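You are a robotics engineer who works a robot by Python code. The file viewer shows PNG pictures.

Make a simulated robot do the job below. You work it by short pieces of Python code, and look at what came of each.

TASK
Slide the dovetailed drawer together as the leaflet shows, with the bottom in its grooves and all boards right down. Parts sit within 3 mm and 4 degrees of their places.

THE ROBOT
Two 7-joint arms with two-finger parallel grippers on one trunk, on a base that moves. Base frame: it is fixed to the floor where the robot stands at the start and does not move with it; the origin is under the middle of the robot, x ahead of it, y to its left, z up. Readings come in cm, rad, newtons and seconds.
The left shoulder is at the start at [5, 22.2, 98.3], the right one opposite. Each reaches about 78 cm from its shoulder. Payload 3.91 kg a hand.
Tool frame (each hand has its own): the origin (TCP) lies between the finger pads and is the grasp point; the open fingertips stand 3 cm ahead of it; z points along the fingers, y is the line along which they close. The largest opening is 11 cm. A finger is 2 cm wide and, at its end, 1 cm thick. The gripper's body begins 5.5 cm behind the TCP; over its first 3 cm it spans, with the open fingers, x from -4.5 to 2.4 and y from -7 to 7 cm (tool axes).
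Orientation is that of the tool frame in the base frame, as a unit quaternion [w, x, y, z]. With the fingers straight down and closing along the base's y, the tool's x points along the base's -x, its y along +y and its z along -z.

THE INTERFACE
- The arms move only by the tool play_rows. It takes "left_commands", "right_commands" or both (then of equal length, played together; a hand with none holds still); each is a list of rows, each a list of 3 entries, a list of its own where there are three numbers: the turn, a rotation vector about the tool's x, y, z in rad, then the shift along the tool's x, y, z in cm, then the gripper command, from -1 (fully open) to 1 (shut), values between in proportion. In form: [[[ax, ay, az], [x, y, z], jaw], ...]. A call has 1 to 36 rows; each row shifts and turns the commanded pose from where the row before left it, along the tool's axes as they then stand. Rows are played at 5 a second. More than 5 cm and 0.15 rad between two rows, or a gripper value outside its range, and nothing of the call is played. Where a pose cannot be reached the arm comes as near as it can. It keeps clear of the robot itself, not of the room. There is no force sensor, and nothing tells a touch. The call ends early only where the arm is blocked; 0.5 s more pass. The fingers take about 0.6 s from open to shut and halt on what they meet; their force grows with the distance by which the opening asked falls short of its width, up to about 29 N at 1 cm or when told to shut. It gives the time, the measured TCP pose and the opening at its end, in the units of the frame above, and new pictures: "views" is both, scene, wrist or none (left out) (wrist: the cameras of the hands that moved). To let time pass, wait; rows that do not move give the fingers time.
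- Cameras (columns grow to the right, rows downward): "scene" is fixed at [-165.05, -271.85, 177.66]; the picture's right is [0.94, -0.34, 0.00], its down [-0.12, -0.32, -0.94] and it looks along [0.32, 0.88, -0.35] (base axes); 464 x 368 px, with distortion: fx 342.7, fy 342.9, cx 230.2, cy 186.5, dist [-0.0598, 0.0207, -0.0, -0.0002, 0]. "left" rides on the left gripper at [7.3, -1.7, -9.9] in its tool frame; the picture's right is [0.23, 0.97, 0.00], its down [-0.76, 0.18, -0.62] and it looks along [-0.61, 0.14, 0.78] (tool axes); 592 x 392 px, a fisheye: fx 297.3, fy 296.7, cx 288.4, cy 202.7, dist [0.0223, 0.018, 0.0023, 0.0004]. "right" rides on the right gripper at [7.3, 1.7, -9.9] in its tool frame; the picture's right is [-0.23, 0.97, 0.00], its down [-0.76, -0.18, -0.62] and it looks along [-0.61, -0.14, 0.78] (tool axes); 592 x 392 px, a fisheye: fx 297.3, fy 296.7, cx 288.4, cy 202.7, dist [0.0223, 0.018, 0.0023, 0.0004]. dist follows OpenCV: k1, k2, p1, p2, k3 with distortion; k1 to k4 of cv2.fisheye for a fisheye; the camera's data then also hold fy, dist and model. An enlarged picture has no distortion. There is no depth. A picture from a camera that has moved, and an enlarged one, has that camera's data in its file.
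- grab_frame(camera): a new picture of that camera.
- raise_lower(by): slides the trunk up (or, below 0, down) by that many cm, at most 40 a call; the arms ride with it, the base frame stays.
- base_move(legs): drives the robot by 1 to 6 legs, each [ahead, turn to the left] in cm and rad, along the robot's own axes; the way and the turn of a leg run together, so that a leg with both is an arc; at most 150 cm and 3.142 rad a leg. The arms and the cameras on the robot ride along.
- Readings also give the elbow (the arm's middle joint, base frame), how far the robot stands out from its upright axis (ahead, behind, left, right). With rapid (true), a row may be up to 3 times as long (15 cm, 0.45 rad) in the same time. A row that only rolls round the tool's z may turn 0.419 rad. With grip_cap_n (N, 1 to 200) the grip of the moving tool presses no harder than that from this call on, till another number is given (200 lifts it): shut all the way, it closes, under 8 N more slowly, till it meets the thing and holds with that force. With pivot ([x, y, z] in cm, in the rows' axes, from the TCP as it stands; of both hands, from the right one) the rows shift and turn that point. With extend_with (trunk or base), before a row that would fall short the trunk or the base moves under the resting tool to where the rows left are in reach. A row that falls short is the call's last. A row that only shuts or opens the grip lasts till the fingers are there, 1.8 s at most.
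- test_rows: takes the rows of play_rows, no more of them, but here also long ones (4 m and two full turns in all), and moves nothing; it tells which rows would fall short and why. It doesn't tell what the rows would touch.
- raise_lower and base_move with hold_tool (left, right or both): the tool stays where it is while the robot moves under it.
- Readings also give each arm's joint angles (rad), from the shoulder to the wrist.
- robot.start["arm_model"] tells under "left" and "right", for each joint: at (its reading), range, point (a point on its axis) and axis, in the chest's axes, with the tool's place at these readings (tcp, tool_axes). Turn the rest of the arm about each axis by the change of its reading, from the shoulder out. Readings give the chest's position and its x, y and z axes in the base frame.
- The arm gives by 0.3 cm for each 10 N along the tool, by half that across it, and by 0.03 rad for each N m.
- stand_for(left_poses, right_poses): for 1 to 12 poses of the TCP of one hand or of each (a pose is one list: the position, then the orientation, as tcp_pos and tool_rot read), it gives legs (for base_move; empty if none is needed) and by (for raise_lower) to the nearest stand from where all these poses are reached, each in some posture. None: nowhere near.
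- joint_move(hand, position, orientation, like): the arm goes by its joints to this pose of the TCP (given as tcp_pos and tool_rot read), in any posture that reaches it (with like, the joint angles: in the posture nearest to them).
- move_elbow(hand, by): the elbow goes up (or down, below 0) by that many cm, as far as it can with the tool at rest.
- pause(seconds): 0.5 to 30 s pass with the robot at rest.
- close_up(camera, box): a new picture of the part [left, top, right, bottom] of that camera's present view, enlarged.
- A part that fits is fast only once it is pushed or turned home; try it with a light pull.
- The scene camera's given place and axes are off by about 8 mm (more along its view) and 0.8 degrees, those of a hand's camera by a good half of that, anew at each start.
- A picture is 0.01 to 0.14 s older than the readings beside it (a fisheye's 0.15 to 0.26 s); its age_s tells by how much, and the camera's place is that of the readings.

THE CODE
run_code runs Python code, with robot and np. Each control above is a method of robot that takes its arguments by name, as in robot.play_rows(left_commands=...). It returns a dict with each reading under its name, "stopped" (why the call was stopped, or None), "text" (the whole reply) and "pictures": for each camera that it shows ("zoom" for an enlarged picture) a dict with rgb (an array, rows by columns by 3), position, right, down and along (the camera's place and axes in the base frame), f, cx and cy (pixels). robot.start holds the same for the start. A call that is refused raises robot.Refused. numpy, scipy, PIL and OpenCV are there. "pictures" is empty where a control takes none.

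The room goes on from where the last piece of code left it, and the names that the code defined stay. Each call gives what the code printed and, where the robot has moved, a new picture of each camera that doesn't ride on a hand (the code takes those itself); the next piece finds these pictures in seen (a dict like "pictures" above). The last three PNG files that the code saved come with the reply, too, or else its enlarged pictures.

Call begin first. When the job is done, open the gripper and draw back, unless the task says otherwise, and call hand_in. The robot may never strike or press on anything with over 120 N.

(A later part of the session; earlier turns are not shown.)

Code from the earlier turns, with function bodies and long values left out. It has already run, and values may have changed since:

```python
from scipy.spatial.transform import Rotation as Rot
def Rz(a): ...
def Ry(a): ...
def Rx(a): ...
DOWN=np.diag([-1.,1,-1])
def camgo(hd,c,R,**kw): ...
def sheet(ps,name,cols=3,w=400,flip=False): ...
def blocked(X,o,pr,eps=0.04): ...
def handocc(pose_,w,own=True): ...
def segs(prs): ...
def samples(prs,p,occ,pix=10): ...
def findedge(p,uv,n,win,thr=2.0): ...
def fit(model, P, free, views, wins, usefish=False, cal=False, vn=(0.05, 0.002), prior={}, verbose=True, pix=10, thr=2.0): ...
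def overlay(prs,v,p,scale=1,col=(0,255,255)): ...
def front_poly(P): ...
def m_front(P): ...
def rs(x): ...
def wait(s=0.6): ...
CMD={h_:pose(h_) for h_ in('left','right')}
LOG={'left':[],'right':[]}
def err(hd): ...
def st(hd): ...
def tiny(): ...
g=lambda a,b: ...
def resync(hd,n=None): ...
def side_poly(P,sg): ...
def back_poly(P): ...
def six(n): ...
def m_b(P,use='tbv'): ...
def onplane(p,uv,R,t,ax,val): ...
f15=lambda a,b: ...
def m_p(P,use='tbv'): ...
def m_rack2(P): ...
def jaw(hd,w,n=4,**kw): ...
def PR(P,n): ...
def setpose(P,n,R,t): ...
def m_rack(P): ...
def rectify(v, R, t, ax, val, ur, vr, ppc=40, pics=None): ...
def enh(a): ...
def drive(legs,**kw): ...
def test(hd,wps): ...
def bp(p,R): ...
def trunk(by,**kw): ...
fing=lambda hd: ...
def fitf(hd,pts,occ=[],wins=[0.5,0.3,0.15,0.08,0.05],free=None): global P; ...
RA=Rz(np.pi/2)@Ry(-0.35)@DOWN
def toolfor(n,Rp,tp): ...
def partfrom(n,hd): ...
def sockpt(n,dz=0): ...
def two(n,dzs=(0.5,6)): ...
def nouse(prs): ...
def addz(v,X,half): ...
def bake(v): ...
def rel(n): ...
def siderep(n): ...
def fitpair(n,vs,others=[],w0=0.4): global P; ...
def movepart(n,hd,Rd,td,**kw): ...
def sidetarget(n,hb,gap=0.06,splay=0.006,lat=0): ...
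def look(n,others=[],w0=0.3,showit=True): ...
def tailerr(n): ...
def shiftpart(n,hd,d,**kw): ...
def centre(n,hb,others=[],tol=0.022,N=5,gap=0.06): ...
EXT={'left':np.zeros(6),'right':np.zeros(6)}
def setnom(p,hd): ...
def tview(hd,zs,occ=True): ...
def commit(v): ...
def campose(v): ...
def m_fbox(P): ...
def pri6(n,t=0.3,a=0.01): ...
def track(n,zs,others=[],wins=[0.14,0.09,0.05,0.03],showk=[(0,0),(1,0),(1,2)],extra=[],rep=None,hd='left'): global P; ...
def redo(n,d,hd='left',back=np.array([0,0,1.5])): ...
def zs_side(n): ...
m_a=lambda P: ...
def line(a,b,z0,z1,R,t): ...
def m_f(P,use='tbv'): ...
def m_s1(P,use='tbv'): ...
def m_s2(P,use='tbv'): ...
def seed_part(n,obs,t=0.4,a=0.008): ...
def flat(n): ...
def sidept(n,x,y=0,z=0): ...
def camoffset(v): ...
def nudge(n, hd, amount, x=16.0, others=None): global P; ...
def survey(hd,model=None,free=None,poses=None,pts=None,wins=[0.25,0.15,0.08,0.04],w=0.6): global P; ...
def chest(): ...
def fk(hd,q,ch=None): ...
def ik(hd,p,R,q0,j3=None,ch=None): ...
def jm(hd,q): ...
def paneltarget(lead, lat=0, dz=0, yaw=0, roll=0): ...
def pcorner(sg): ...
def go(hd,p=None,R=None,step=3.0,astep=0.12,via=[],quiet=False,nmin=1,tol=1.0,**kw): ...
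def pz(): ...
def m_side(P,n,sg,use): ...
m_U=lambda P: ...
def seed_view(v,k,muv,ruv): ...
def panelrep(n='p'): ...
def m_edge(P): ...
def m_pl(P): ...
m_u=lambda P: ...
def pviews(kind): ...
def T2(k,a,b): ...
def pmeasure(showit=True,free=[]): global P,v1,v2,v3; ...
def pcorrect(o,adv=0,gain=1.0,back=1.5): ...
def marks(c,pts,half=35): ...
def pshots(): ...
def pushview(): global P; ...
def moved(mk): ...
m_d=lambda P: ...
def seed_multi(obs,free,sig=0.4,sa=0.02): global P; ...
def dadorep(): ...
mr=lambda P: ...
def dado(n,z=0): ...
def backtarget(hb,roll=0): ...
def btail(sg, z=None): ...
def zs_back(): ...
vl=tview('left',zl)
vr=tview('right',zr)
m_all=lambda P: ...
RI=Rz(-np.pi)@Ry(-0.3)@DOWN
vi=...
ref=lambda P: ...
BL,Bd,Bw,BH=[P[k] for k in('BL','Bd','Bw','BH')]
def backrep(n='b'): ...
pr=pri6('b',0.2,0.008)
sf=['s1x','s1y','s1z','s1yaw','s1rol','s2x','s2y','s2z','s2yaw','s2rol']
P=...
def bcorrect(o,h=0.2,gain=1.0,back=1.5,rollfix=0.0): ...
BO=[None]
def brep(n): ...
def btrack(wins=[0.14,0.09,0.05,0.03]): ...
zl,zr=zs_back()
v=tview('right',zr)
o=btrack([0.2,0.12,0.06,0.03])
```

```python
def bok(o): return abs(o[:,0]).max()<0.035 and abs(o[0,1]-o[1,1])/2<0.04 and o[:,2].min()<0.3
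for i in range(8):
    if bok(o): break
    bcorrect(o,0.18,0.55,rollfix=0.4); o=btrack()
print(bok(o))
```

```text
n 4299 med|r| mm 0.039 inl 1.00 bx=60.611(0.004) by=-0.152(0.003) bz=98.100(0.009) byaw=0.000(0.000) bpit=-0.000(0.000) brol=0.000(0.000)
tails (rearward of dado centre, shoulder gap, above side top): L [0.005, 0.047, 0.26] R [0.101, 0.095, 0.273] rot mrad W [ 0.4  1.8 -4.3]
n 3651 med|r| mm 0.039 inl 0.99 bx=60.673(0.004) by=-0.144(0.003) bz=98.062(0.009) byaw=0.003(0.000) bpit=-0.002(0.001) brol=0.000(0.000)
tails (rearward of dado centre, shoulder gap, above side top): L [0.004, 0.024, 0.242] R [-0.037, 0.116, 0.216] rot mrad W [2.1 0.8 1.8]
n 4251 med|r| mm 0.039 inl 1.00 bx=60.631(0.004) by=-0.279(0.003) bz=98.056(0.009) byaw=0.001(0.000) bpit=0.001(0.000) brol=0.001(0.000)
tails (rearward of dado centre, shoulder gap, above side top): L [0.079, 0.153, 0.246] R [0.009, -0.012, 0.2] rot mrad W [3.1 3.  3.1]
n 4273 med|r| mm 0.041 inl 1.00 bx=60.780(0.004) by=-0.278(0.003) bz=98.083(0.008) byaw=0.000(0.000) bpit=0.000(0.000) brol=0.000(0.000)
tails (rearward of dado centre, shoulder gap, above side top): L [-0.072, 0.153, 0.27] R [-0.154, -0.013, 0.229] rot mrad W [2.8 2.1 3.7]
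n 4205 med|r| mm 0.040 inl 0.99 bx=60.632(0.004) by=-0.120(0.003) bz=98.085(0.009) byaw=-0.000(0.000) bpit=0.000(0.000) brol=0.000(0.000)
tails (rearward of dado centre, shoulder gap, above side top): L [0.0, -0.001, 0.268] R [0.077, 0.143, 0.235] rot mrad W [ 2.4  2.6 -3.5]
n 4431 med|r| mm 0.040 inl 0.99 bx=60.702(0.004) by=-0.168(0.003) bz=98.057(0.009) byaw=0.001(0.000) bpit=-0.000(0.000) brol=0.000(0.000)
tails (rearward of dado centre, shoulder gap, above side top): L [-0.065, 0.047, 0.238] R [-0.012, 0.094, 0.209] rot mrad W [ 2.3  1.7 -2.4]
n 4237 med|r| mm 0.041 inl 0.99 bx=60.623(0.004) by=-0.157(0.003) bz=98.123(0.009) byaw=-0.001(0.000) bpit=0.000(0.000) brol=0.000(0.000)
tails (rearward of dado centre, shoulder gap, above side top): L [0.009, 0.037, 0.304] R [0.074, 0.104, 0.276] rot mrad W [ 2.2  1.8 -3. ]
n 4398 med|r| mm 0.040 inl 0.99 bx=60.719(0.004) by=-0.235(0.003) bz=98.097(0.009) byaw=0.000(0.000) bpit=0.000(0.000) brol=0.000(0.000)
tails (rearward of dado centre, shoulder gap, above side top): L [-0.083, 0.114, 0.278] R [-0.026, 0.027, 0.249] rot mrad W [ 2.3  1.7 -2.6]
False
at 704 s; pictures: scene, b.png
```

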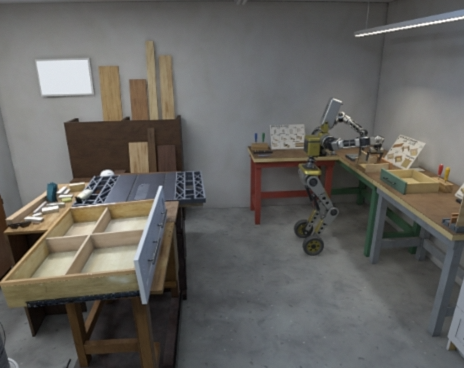

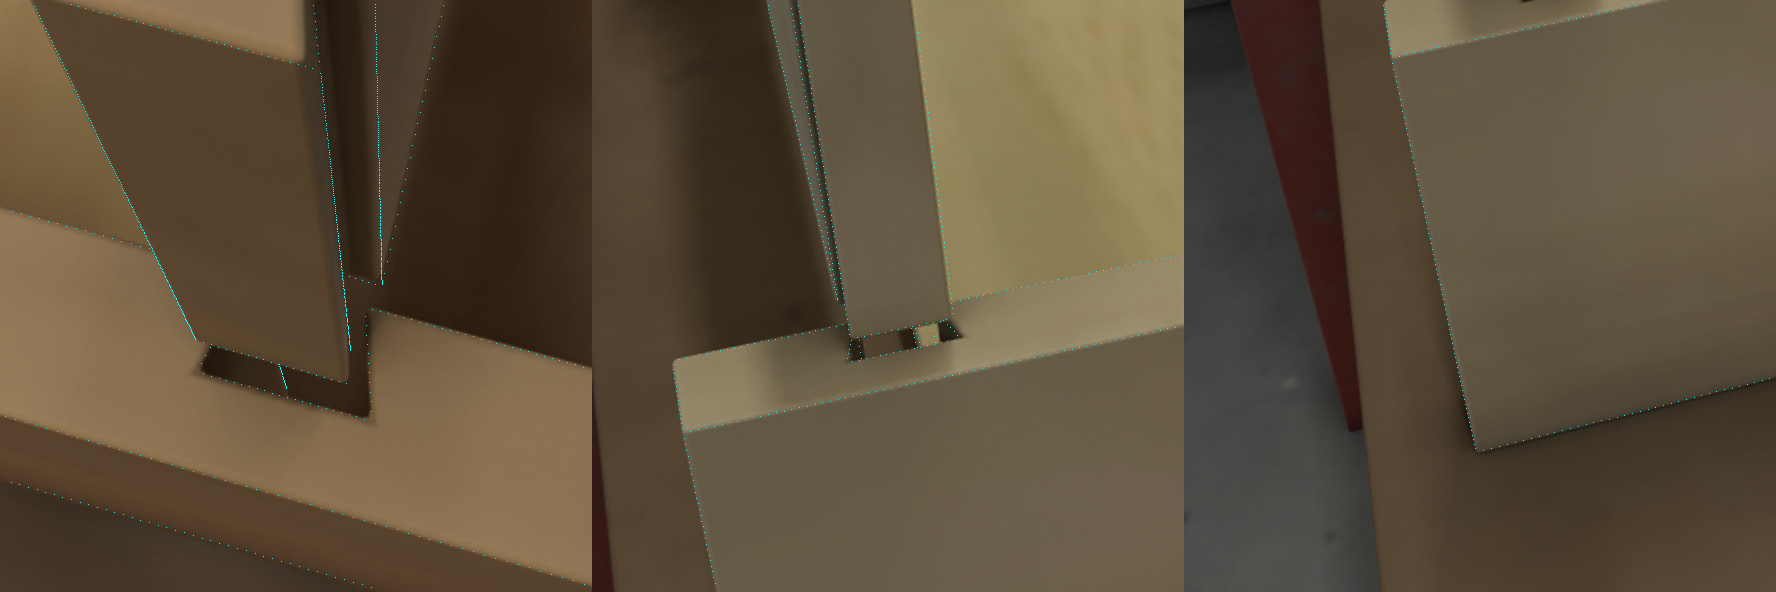

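```python
for i in range(8):
    if bok(o): break
    bcorrect(o,0.2,0.7,back=0,rollfix=0.0); o=btrack()
print(bok(o))
```

```text
n 3835 med|r| mm 0.046 inl 1.00 bx=60.695(0.004) by=-0.185(0.003) bz=98.098(0.008) byaw=-0.001(0.000) bpit=-0.001(0.000) brol=-0.000(0.000)
tails (rearward of dado centre, shoulder gap, above side top): L [0.039, 0.112, 0.212] R [-0.089, 0.028, 0.318] rot mrad W [-3.7  2.5  5.7]
n 3891 med|r| mm 0.039 inl 1.00 bx=60.654(0.004) by=-0.177(0.003) bz=98.086(0.009) byaw=0.000(0.000) bpit=0.000(0.000) brol=0.000(0.000)
tails (rearward of dado centre, shoulder gap, above side top): L [-0.016, 0.082, 0.232] R [0.041, 0.059, 0.275] rot mrad W [-0.9  2.  -2.5]
n 3870 med|r| mm 0.043 inl 0.99 bx=60.648(0.004) by=-0.169(0.003) bz=98.024(0.009) byaw=-0.000(0.000) bpit=-0.000(0.000) brol=-0.000(0.000)
tails (rearward of dado centre, shoulder gap, above side top): L [-0.01, 0.074, 0.168] R [0.052, 0.066, 0.214] rot mrad W [-1.1  2.3 -2.8]
n 3873 med|r| mm 0.042 inl 1.00 bx=60.650(0.004) by=-0.169(0.003) bz=98.036(0.009) byaw=0.000(0.000) bpit=-0.000(0.000) brol=0.000(0.000)
tails (rearward of dado centre, shoulder gap, above side top): L [-0.013, 0.074, 0.18] R [0.046, 0.065, 0.225] rot mrad W [-1.1  2.  -2.7]
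n 3691 med|r| mm 0.036 inl 0.99 bx=60.714(0.004) by=-0.172(0.003) bz=97.993(0.009) byaw=0.003(0.000) bpit=-0.001(0.001) brol=0.000(0.000)
tails (rearward of dado centre, shoulder gap, above side top): L [-0.007, 0.061, 0.152] R [-0.098, 0.069, 0.159] rot mrad W [0.5 1.4 4. ]
n 3859 med|r| mm 0.036 inl 0.99 bx=60.726(0.004) by=-0.187(0.003) bz=98.079(0.009) byaw=0.002(0.000) bpit=0.001(0.000) brol=-0.001(0.000)
tails (rearward of dado centre, shoulder gap, above side top): L [0.004, 0.059, 0.212] R [-0.123, 0.021, 0.225] rot mrad W [-0.1  1.8  5.7]
n 3625 med|r| mm 0.042 inl 0.98 bx=60.593(0.004) by=-0.317(0.005) bz=97.920(0.025) byaw=-0.004(0.000) bpit=0.000(0.001) brol=0.001(0.001)
tails (rearward of dado centre, shoulder gap, above side top): L [0.051, 0.076, -0.072] R [0.132, -0.286, -0.078] rot mrad W [-1.7  2.5 -3. ]
n 2731 med|r| mm 0.051 inl 0.98 bx=60.806(0.010) by=-1.737(0.022) bz=96.968(0.066) byaw=-0.006(0.000) bpit=-0.005(0.001) brol=-0.008(0.002)
tails (rearward of dado centre, shoulder gap, above side top): L [-0.168, 0.806, -1.787] R [-0.02, -2.799, -1.932] rot mrad W [-10.2  -3.   -2.7]
False
at 713 s; pictures: scene, b.png
```

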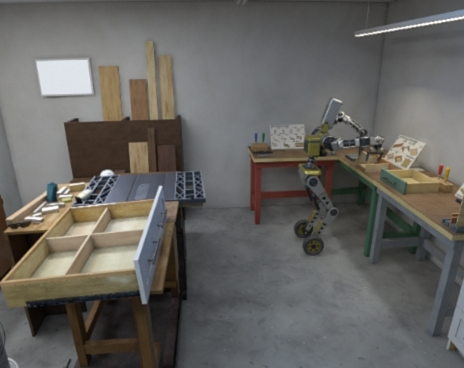

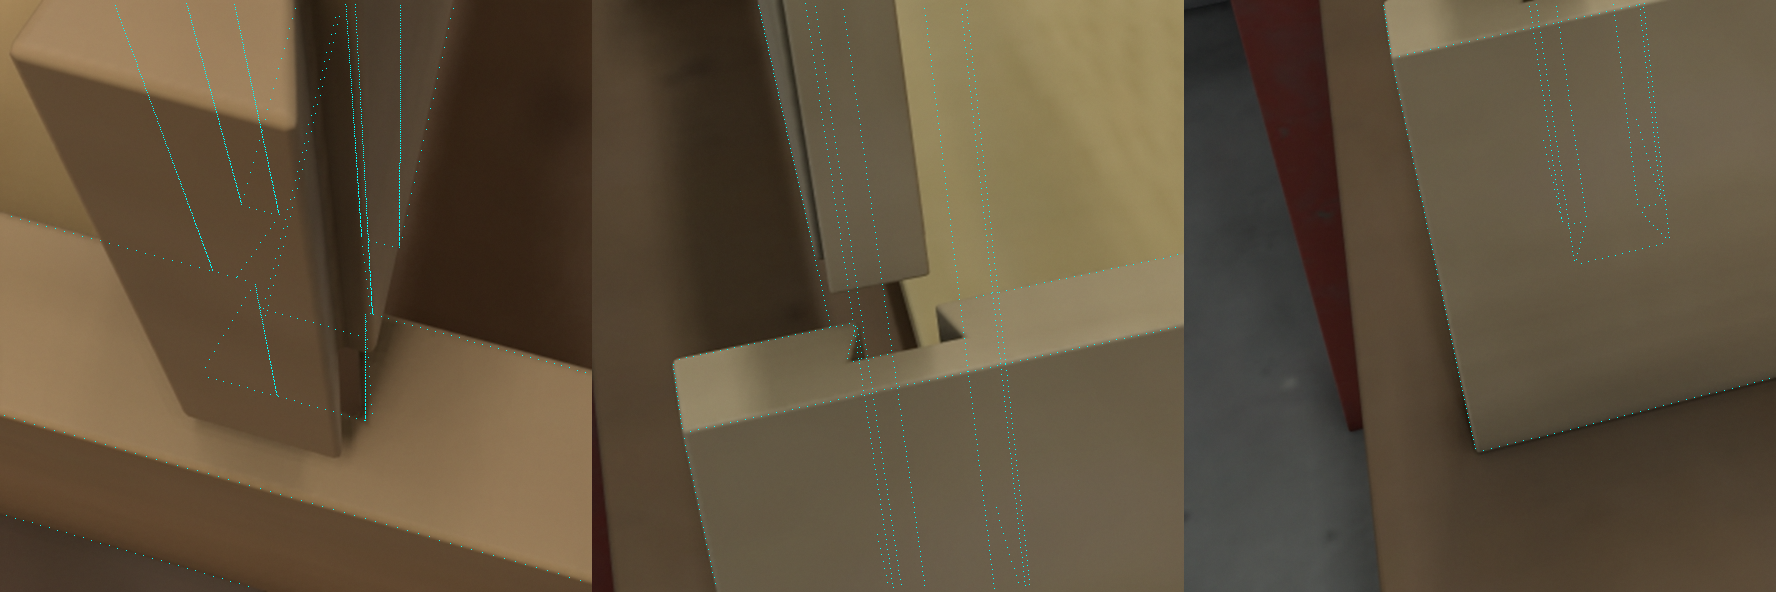

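```python
def orth(R):
    U,s,V=np.linalg.svd(R); return U@V
for k in('fR0','s1R0','s2R0','pR0','bR0'): print(k,np.round(np.linalg.svd(P[k])[1],4).tolist())
for h_ in CMD: print(h_,np.round(np.linalg.svd(CMD[h_][1])[1],4).tolist()); CMD[h_]=(CMD[h_][0],orth(CMD[h_][1]))
def setpose(P,n,R,t): P.update({n+'yaw':0.,n+'pit':0.,n+'rol':0.,n+'R0':orth(R),n+'x':t[0],n+'y':t[1],n+'z':t[2]})
def movepart(n,hd,Rd,td,**kw):
    R_,t_=PR(P,n); t,R=CMD[hd]; dR=orth(Rd@R_.T)
    go(hd,td+dR@(t-t_),orth(dR@R),**kw); setpose(P,n,Rd,td)
st('left'); LOG['left']=[]
go('left',CMD['left'][0]+[0,0,1.5],step=0.5)
go('left',*toolfor('b',*backtarget(2.5)),step=0.5); go('left',*toolfor('b',*backtarget(1.0)),step=0.25); wait(); partfrom('b','left')
EXT['left']=np.zeros(6)
zl,zr=zs_back(); vl=tview('left',zl); vr=tview('right',zr)
sheet([overlay(m_all(P),v,p) for v,p in [(vl,vl['pics'][0]),(vr,vr['pics'][0]),(vr,vr['pics'][2])]],'b.png',3,592,True)
```

```text
fR0 [1.0, 1.0, 1.0]
s1R0 [1.0, 1.0, 1.0]
s2R0 [1.0, 1.0, 1.0]
pR0 [1.0, 1.0, 1.0]
bR0 [1.1402, 1.1099, 1.0859]
left [1.0559, 1.0441, 1.0347]
right [1.0, 1.0, 1.0]
left p [60.49  6.87 96.71] err [-0.04 -0.07  0.21] [-2.  2. -5.] w 1.16 q [ 2.21  0.24 -2.3   1.63 -0.89  1.09  2.54] elb [ 45.  28. 128.] 
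left p [60.61  6.89 98.28] err [ 0.08 -0.06  0.28] [-2.  2. -4.] w 1.16 q [ 2.24  0.25 -2.28  1.62 -0.87  1.12  2.53] elb [ 44.  28. 129.] 
left p [60.68  6.38 98.97] err [-0.01 -0.06  0.24] [-4.  1.  0.] w 1.16 q [ 2.24  0.24 -2.27  1.6  -0.86  1.14  2.53] elb [ 44.  27. 129.] 
left p [60.71  6.3  97.5 ] err [ 0.02 -0.13  0.27] [-4.  1.  0.] w 1.16 q [ 2.22  0.23 -2.29  1.61 -0.88  1.11  2.54] elb [ 45.  27. 128.]
at 717 s; pictures: scene, b.png
```

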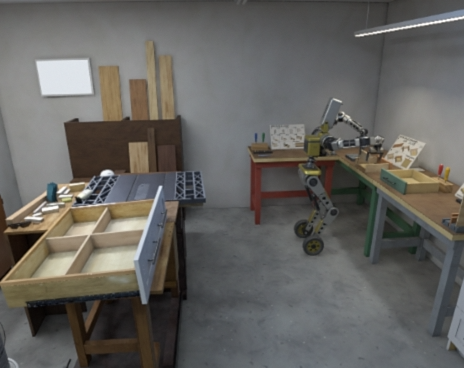

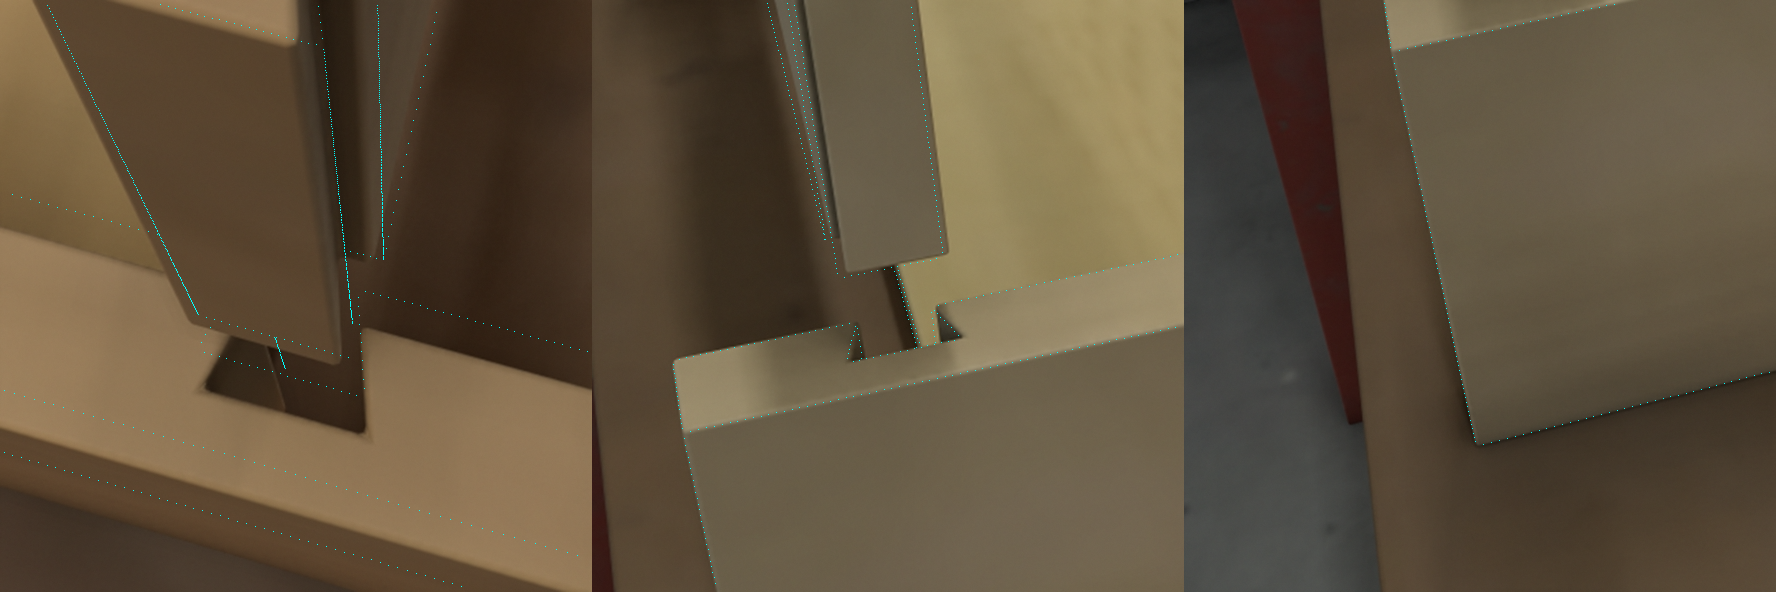

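```python
seed_view(vl,0,(360,397),(363,433))
for v in(vl,vr):
    fit(lambda P:ref(P)+nouse(m_b(P)),P,[],[v],[0.15,0.1,0.06],vn=(0.2,0.003)); commit(v)
BL,Bd,Bw,BH=[P[k] for k in('BL','Bd','Bw','BH')]
seed_part('b',[(vl,0,[-BL/2-Bd,-Bw/2,0],(297,47)),(vl,0,[-BL/2-Bd,-Bw/2,-BH],(341,366)),(vl,0,[-BL/2-Bd,Bw/2,-BH],(190,323)),(vr,0,[BL/2+Bd,-Bw/2,-BH],(847,272)),(vr,0,[BL/2+Bd,Bw/2,-BH],(949,252))],t=0.3,a=0.005)
P=fit(m_all,P,six('b'),[vl,vr],[0.12,0.08,0.05,0.03],vn=(0.05,0.002),prior=pri6('b',0.2,0.005),pix=7); o=backrep(); commit(vl); commit(vr)
def bcorrect(o,h=0.2,gain=1.0,back=1.5,rollfix=0.0,yawgain=None):
    R_,t_=PR(P,'b'); c=(btail(1)+btail(-1))/2
    yaw=-(gain if yawgain is None else yawgain)*(o[0,0]-o[1,0])/P['BL']
    dR=Rz(yaw)@Rx(-rollfix*(o[0,2]-o[1,2])/P['BL']); d=np.array([gain*(o[0,0]+o[1,0])/2,gain*(o[0,1]-o[1,1])/2,h-o[:,2].min()])
    d[:2]=np.clip(d[:2],-0.4,0.4); Rd=dR@R_; td=c+d+dR@(t_-c)
    if back: movepart('b','left',Rd,td+[0,0,back],step=0.75,quiet=True)
    movepart('b','left',Rd,td,step=0.25,quiet=True); wait()
def bok(o): return abs(o[:,0]).max()<0.042 and abs(o[0,1]-o[1,1])/2<0.04 and o[:,2].min()<0.3
bcorrect(o,0.35,0.9,back=0,rollfix=0.7,yawgain=0.5); o=btrack([0.2,0.12,0.06,0.03])
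for i in range(8):
    if bok(o) or abs(o[:,:2]).max()>0.35: break
    bcorrect(o,0.18,0.7,back=0,yawgain=0.35 if abs(o[0,0]-o[1,0])>0.07 else 0); o=btrack()
print(bok(o))
```

```text
n 615 med|r| mm 0.040 inl 0.99 
n 809 med|r| mm 0.050 inl 0.90 
seed [0.146, -0.132, 0.133, -0.001, 0.005, -0.003] [-0.7 -0.3 -2.8 -0.9  3.9  1.3  1.7 -0.5 -2.2  0.1]
n 4272 med|r| mm 0.033 inl 1.00 bx=60.779(0.004) by=-0.309(0.003) bz=98.956(0.008) byaw=0.001(0.000) bpit=-0.002(0.000) brol=0.000(0.000)
tails (rearward of dado centre, shoulder gap, above side top): L [-0.127, 0.217, 1.101] R [-0.081, -0.072, 1.145] rot mrad W [-1.  3. -2.]
n 4257 med|r| mm 0.039 inl 0.99 bx=60.670(0.004) by=-0.190(0.003) bz=98.197(0.008) byaw=-0.001(0.000) bpit=-0.000(0.000) brol=-0.000(0.000)
tails (rearward of dado centre, shoulder gap, above side top): L [-0.018, 0.096, 0.341] R [0.033, 0.046, 0.387] rot mrad W [-1.1  3.4 -2.3]
n 4251 med|r| mm 0.040 inl 1.00 bx=60.689(0.004) by=-0.194(0.003) bz=98.032(0.009) byaw=-0.000(0.000) bpit=-0.000(0.000) brol=0.000(0.000)
tails (rearward of dado centre, shoulder gap, above side top): L [-0.039, 0.079, 0.205] R [0.014, 0.062, 0.191] rot mrad W [ 1.6  3.3 -2.4]
True
at 720 s; pictures: scene, b.png
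```

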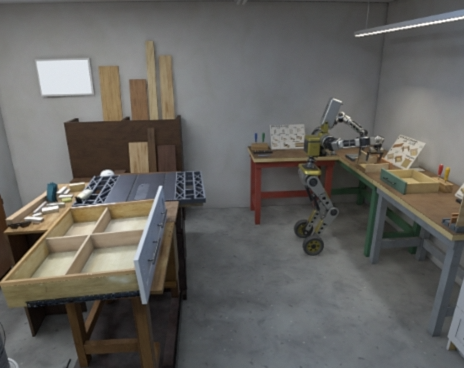

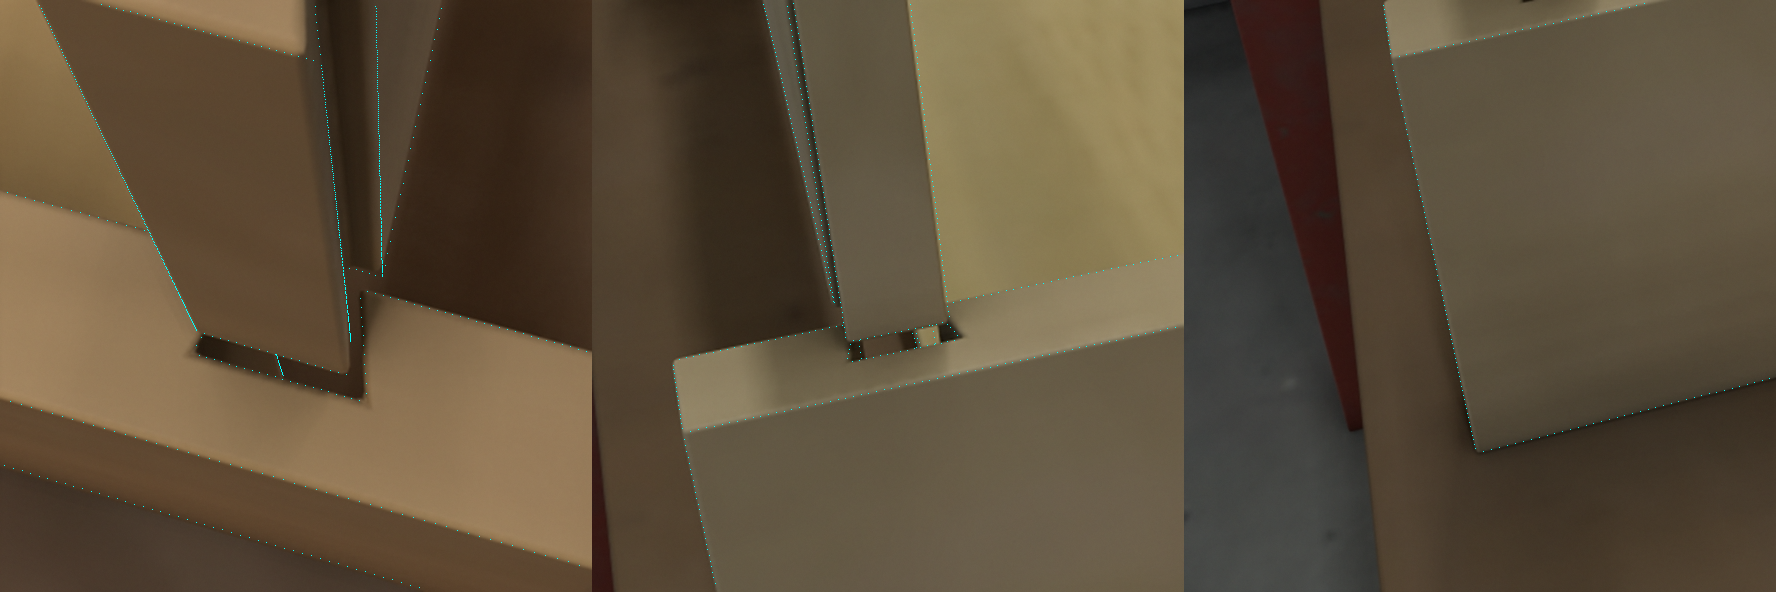

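```python
shiftpart('b','left',[-0.015,0,-0.45],step=0.1); wait(); o=btrack([0.3,0.15,0.06,0.03])
```

```text
left p [60.55  6.6  96.11] err [-0.03  0.03  0.23] [-6.  1.  5.] w 1.16 q [ 2.2   0.23 -2.3   1.62 -0.9   1.08  2.56] elb [ 45.  27. 128.] 
n 4055 med|r| mm 0.047 inl 0.99 bx=60.694(0.004) by=-0.114(0.003) bz=97.674(0.011) byaw=0.001(0.000) bpit=-0.002(0.000) brol=-0.002(0.000)
tails (rearward of dado centre, shoulder gap, above side top): L [-0.02, 0.033, -0.202] R [-0.039, 0.105, -0.115] rot mrad W [-2.9  1.8  0.8]
at 722 s; pictures: scene, b.png
```

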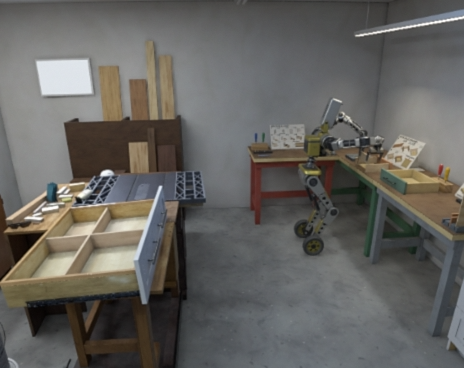

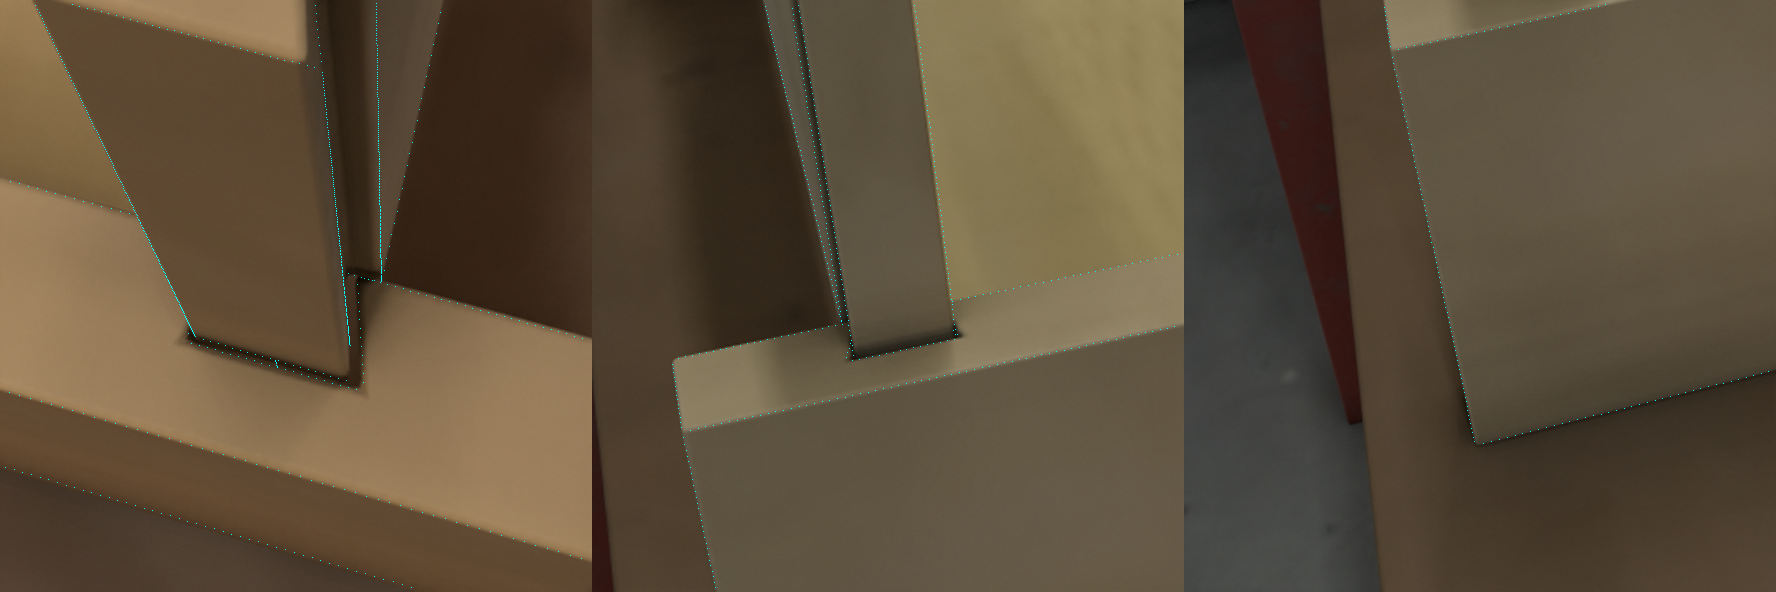

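```python
shiftpart('b','left',[-0.02,-0.02,-0.8],step=0.13); wait(); o=btrack([0.3,0.15,0.06,0.03])
```

```text
left p [60.66  6.57 95.38] err [0.09 0.02 0.3 ] [-3.  1. -3.] w 1.16 q [ 2.19  0.22 -2.31  1.63 -0.91  1.06  2.56] elb [ 45.  27. 127.] 
n 4127 med|r| mm 0.050 inl 0.99 bx=60.699(0.003) by=-0.130(0.002) bz=96.900(0.005) byaw=0.003(0.000) bpit=0.001(0.000) brol=0.001(0.000)
tails (rearward of dado centre, shoulder gap, above side top): L [-0.046, 0.016, -0.934] R [-0.033, 0.118, -0.932] rot mrad W [ 0.9  1.2 -0.7]
at 724 s; pictures: scene, b.png
```

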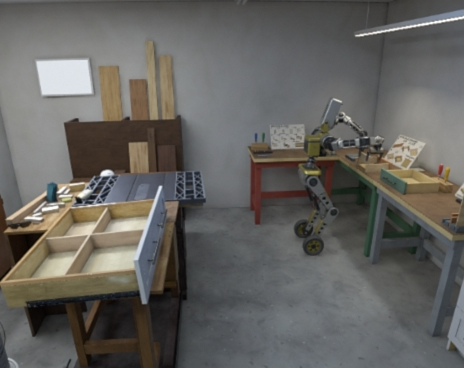

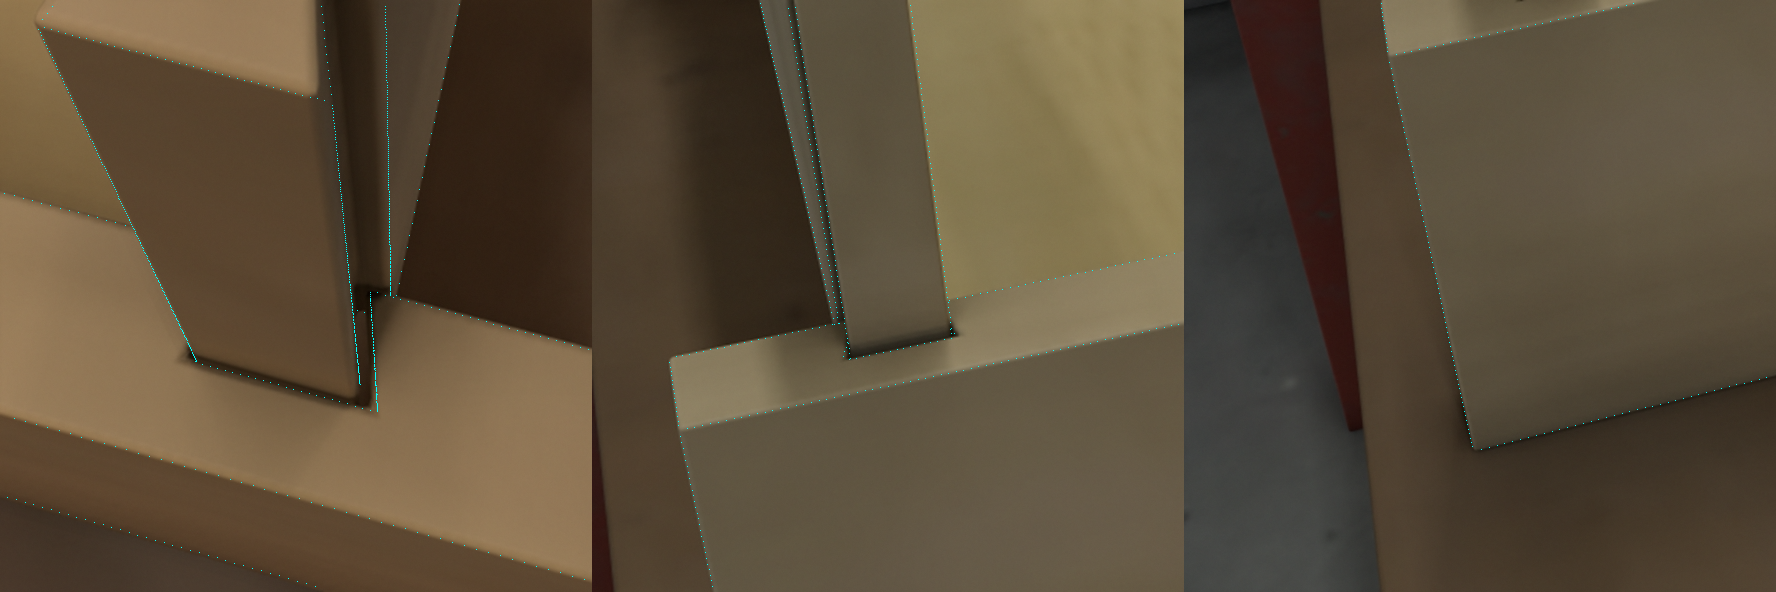

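```python
import inspect
wait()
o=btrack([0.3,0.15,0.06,0.03])
print(o)
print(CMD['left'][0], CMD['right'][0])
```

```text
n 4101 med|r| mm 0.046 inl 0.99 bx=60.714(0.003) by=-0.132(0.002) bz=96.910(0.005) byaw=-0.001(0.000) bpit=0.001(0.000) brol=0.001(0.000)
tails (rearward of dado centre, shoulder gap, above side top): L [-0.057, 0.013, -0.916] R [-0.023, 0.122, -0.93] rot mrad W [ 1.6  3.  -1.6]
[[-0.06  0.01 -0.92]
 [-0.02  0.12 -0.93]]
[60.56  6.55 95.08] [ 60.7  -19.75  98.2 ]
at 724 s; pictures: scene, b.png
```

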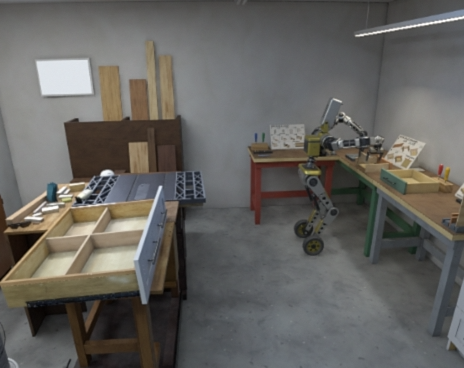

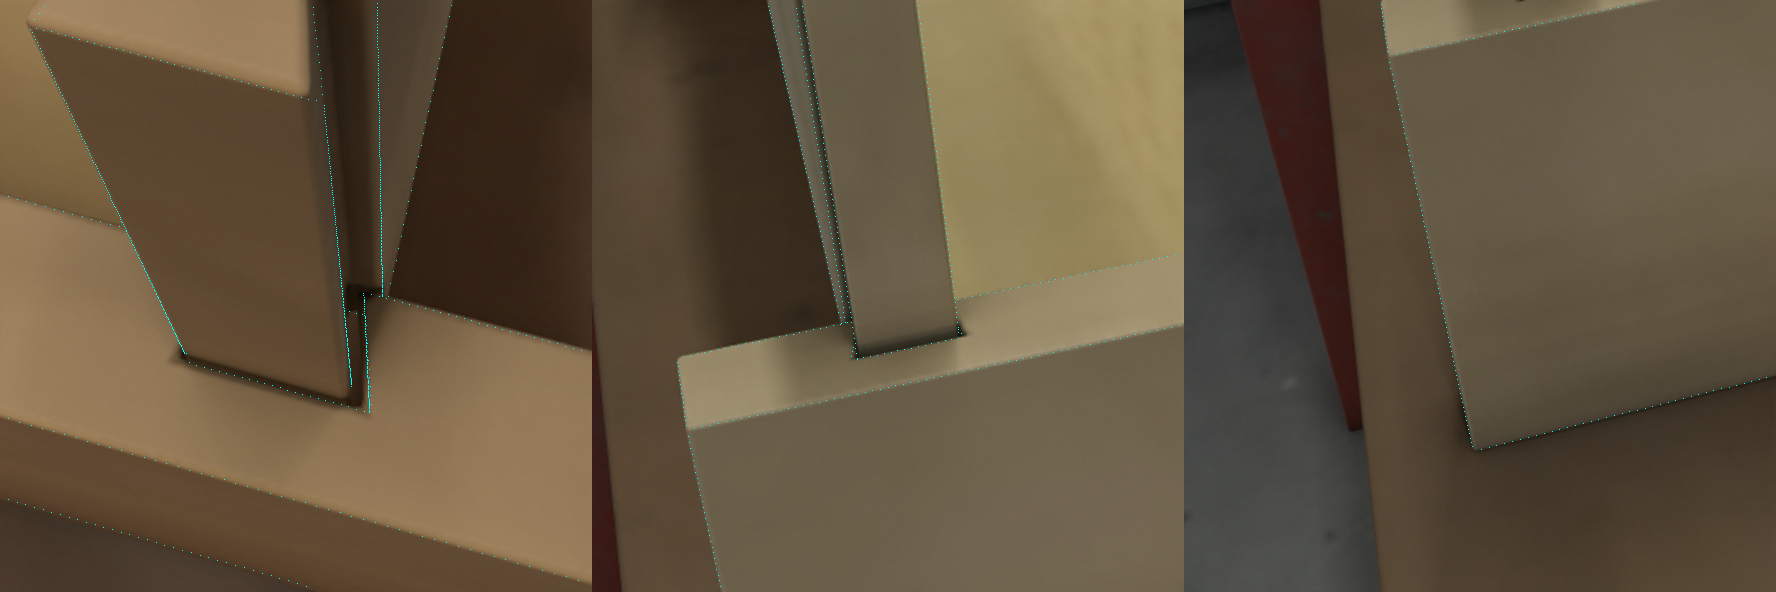

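```python
for k in range(3):
    shiftpart('b','left',[0,0.0,-1.0],step=0.25); wait(); o=btrack([0.3,0.15,0.06,0.03])
    if err('left')[2]>0.55: print('hang'); break
```

```text
left p [60.74  6.47 94.27] err [ 0.17 -0.09  0.19] [-3.  1. -3.] w 1.16 q [ 2.17  0.22 -2.32  1.63 -0.92  1.04  2.56] elb [ 45.  27. 127.] 
n 4077 med|r| mm 0.051 inl 0.99 bx=60.706(0.003) by=-0.170(0.002) bz=95.850(0.006) byaw=0.001(0.000) bpit=0.000(0.000) brol=-0.000(0.000)
tails (rearward of dado centre, shoulder gap, above side top): L [-0.039, 0.056, -1.988] R [-0.014, 0.072, -1.978] rot mrad W [ 0.5  3.9 -1.3]
left p [60.62  6.54 93.31] err [ 0.06 -0.01  0.23] [-0.  2. -3.] w 1.16 q [ 2.15  0.21 -2.33  1.63 -0.93  1.02  2.57] elb [ 46.  27. 126.] 
n 4171 med|r| mm 0.050 inl 1.00 bx=60.721(0.003) by=-0.147(0.003) bz=94.844(0.006) byaw=-0.000(0.000) bpit=0.002(0.000) brol=-0.002(0.001)
tails (rearward of dado centre, shoulder gap, above side top): L [-0.056, 0.037, -3.005] R [-0.025, 0.086, -2.973] rot mrad W [-0.4  4.1 -1.6]
left p [60.62  6.61 92.25] err [0.06 0.06 0.17] [-3.  1. -3.] w 1.16 q [ 2.13  0.2  -2.34  1.63 -0.95  1.    2.58] elb [ 46.  27. 126.] 
n 3638 med|r| mm 0.050 inl 0.98 bx=60.703(0.003) by=-0.155(0.003) bz=93.790(0.007) byaw=0.001(0.000) bpit=-0.001(0.001) brol=0.002(0.001)
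tails (rearward of dado centre, shoulder gap, above side top): L [-0.035, 0.024, -4.034] R [-0.035, 0.093, -4.052] rot mrad W [ 1.8  2.5 -0.2]
at 729 s; pictures: scene, b.png
```

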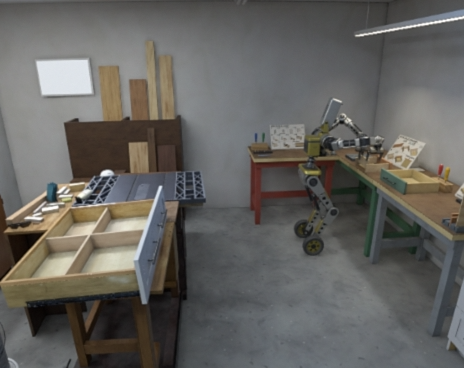

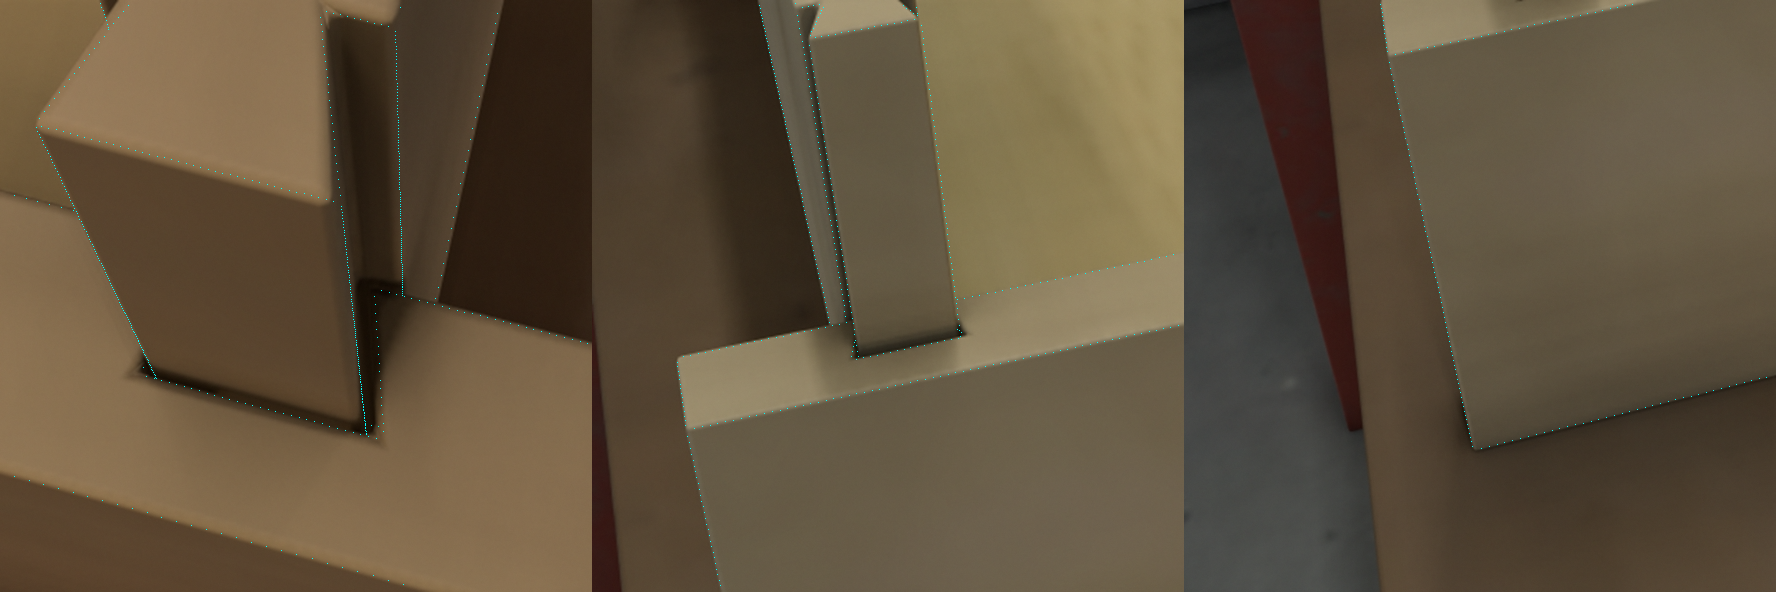

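```python
for dz in [1.0,1.0,0.7,0.6]:
    shiftpart('b','left',[0,0.0,-dz],step=0.2); wait(); o=btrack([0.3,0.15,0.06,0.03])
    if err('left')[2]>0.5: print('hang'); break
```

```text
left p [60.67  6.57 91.23] err [0.1  0.02 0.15] [-0.  2. -3.] w 1.16 q [ 2.11  0.2  -2.35  1.63 -0.96  0.98  2.58] elb [ 47.  27. 125.] 
n 3709 med|r| mm 0.050 inl 0.99 bx=60.701(0.002) by=-0.160(0.003) bz=92.872(0.007) byaw=-0.000(0.000) bpit=0.000(0.000) brol=0.000(0.001)
tails (rearward of dado centre, shoulder gap, above side top): L [-0.051, 0.032, -4.959] R [-0.042, 0.08, -4.963] rot mrad W [ 1.1  1.  -0.7]
left p [60.73  6.55 90.28] err [ 0.17 -0.    0.2 ] [-3.  1. -3.] w 1.16 q [ 2.1   0.19 -2.36  1.63 -0.97  0.96  2.59] elb [ 47.  26. 125.] 
n 3507 med|r| mm 0.054 inl 0.99 bx=60.699(0.002) by=-0.155(0.004) bz=91.899(0.008) byaw=-0.001(0.000) bpit=0.003(0.001) brol=0.001(0.001)
tails (rearward of dado centre, shoulder gap, above side top): L [-0.047, 0.028, -5.938] R [-0.053, 0.08, -5.931] rot mrad W [ 0.6  0.3 -0.1]
left p [60.53  6.43 89.62] err [-0.03 -0.12  0.24] [-0.  2. -3.] w 1.16 q [ 2.08  0.18 -2.37  1.62 -0.98  0.94  2.59] elb [ 47.  26. 125.] 
n 3036 med|r| mm 0.049 inl 1.00 bx=60.696(0.002) by=-0.145(0.006) bz=91.144(0.010) byaw=0.001(0.000) bpit=0.002(0.001) brol=0.002(0.001)
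tails (rearward of dado centre, shoulder gap, above side top): L [-0.037, -0.005, -6.665] R [-0.058, 0.108, -6.714] rot mrad W [3.2 0.4 0.6]
left p [60.7   6.49 88.9 ] err [ 0.14 -0.06  0.12] [-0.  2. -3.] w 1.16 q [ 2.07  0.18 -2.38  1.62 -0.99  0.93  2.6 ] elb [ 47.  26. 124.] 
n 2932 med|r| mm 0.049 inl 0.99 bx=60.679(0.002) by=-0.204(0.006) bz=90.567(0.010) byaw=0.001(0.000) bpit=0.002(0.001) brol=-0.002(0.001)
tails (rearward of dado centre, shoulder gap, above side top): L [-0.01, 0.064, -7.259] R [-0.044, 0.036, -7.274] rot mrad W [1.7 0.8 1.1]
at 737 s; pictures: scene, b.png
```

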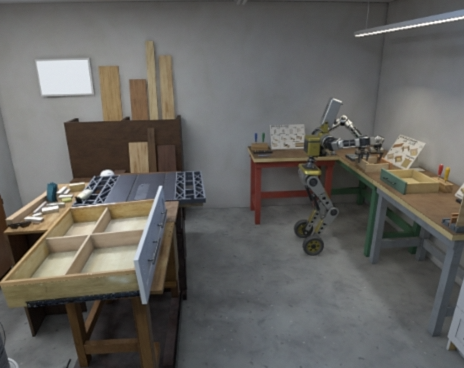

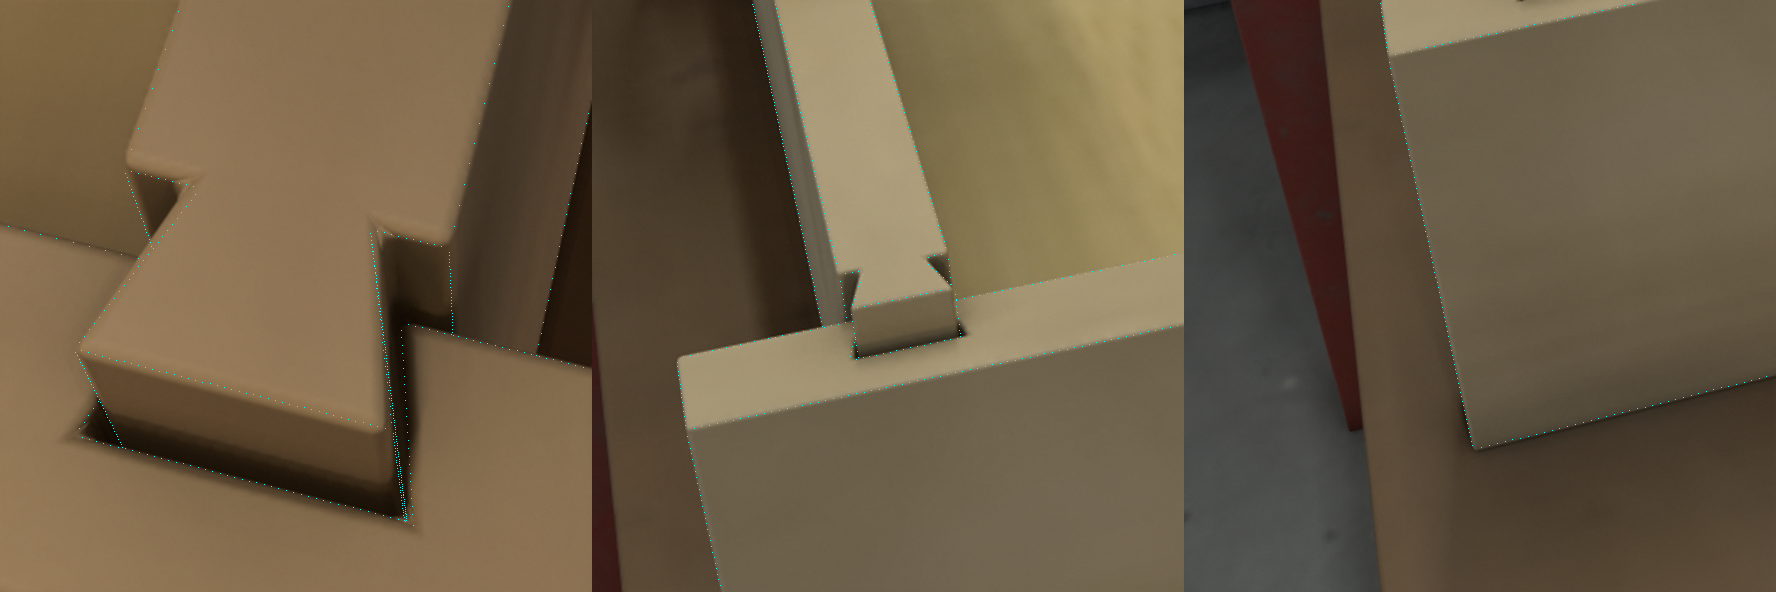

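```python
for dz in [0.45,0.3]:
    shiftpart('b','left',[0,0.0,-dz],step=0.12); wait(); o=btrack([0.3,0.15,0.06,0.03])
    if err('left')[2]>0.5: print('hang'); break
print({k:round(P[k],3) for k in P if k[0] in 'BS' })
```

```text
left p [60.66  6.52 88.51] err [ 0.1  -0.03  0.18] [-0.  2. -3.] w 1.16 q [ 2.06  0.18 -2.38  1.62 -0.99  0.92  2.6 ] elb [ 47.  26. 124.] 
n 2736 med|r| mm 0.041 inl 0.99 bx=60.681(0.002) by=-0.166(0.008) bz=90.130(0.012) byaw=0.000(0.000) bpit=-0.000(0.001) brol=0.004(0.001)
tails (rearward of dado centre, shoulder gap, above side top): L [-0.014, -0.003, -7.656] R [-0.055, 0.101, -7.75] rot mrad W [5.2 0.2 1.4]
left p [60.59  6.54 88.3 ] err [ 0.03 -0.01  0.27] [-5.  2. -3.] w 1.16 q [ 2.06  0.18 -2.38  1.62 -1.    0.92  2.6 ] elb [ 47.  26. 124.] 
n 2585 med|r| mm 0.038 inl 0.99 bx=60.687(0.003) by=-0.080(0.009) bz=89.896(0.013) byaw=0.001(0.000) bpit=0.001(0.001) brol=0.006(0.002)
tails (rearward of dado centre, shoulder gap, above side top): L [-0.013, -0.116, -7.852] R [-0.076, 0.213, -8.022] rot mrad W [ 8.5 -0.3  2.4]
{'SL': np.float64(21.743), 'ST': np.float64(1.168), 'Sd': np.float64(0.917), 'Sn': np.float64(0.668), 'Sw': 1.16, 'Sx': np.float64(19.391), 'SH': 7.94, 'BL': np.float64(22.342), 'BT': 1.16, 'Bd': np.float64(0.603), 'Bn': np.float64(0.606), 'Bw': np.float64(1.086), 'BH': np.float64(7.881)}
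at 740 s; pictures: scene, b.png
```

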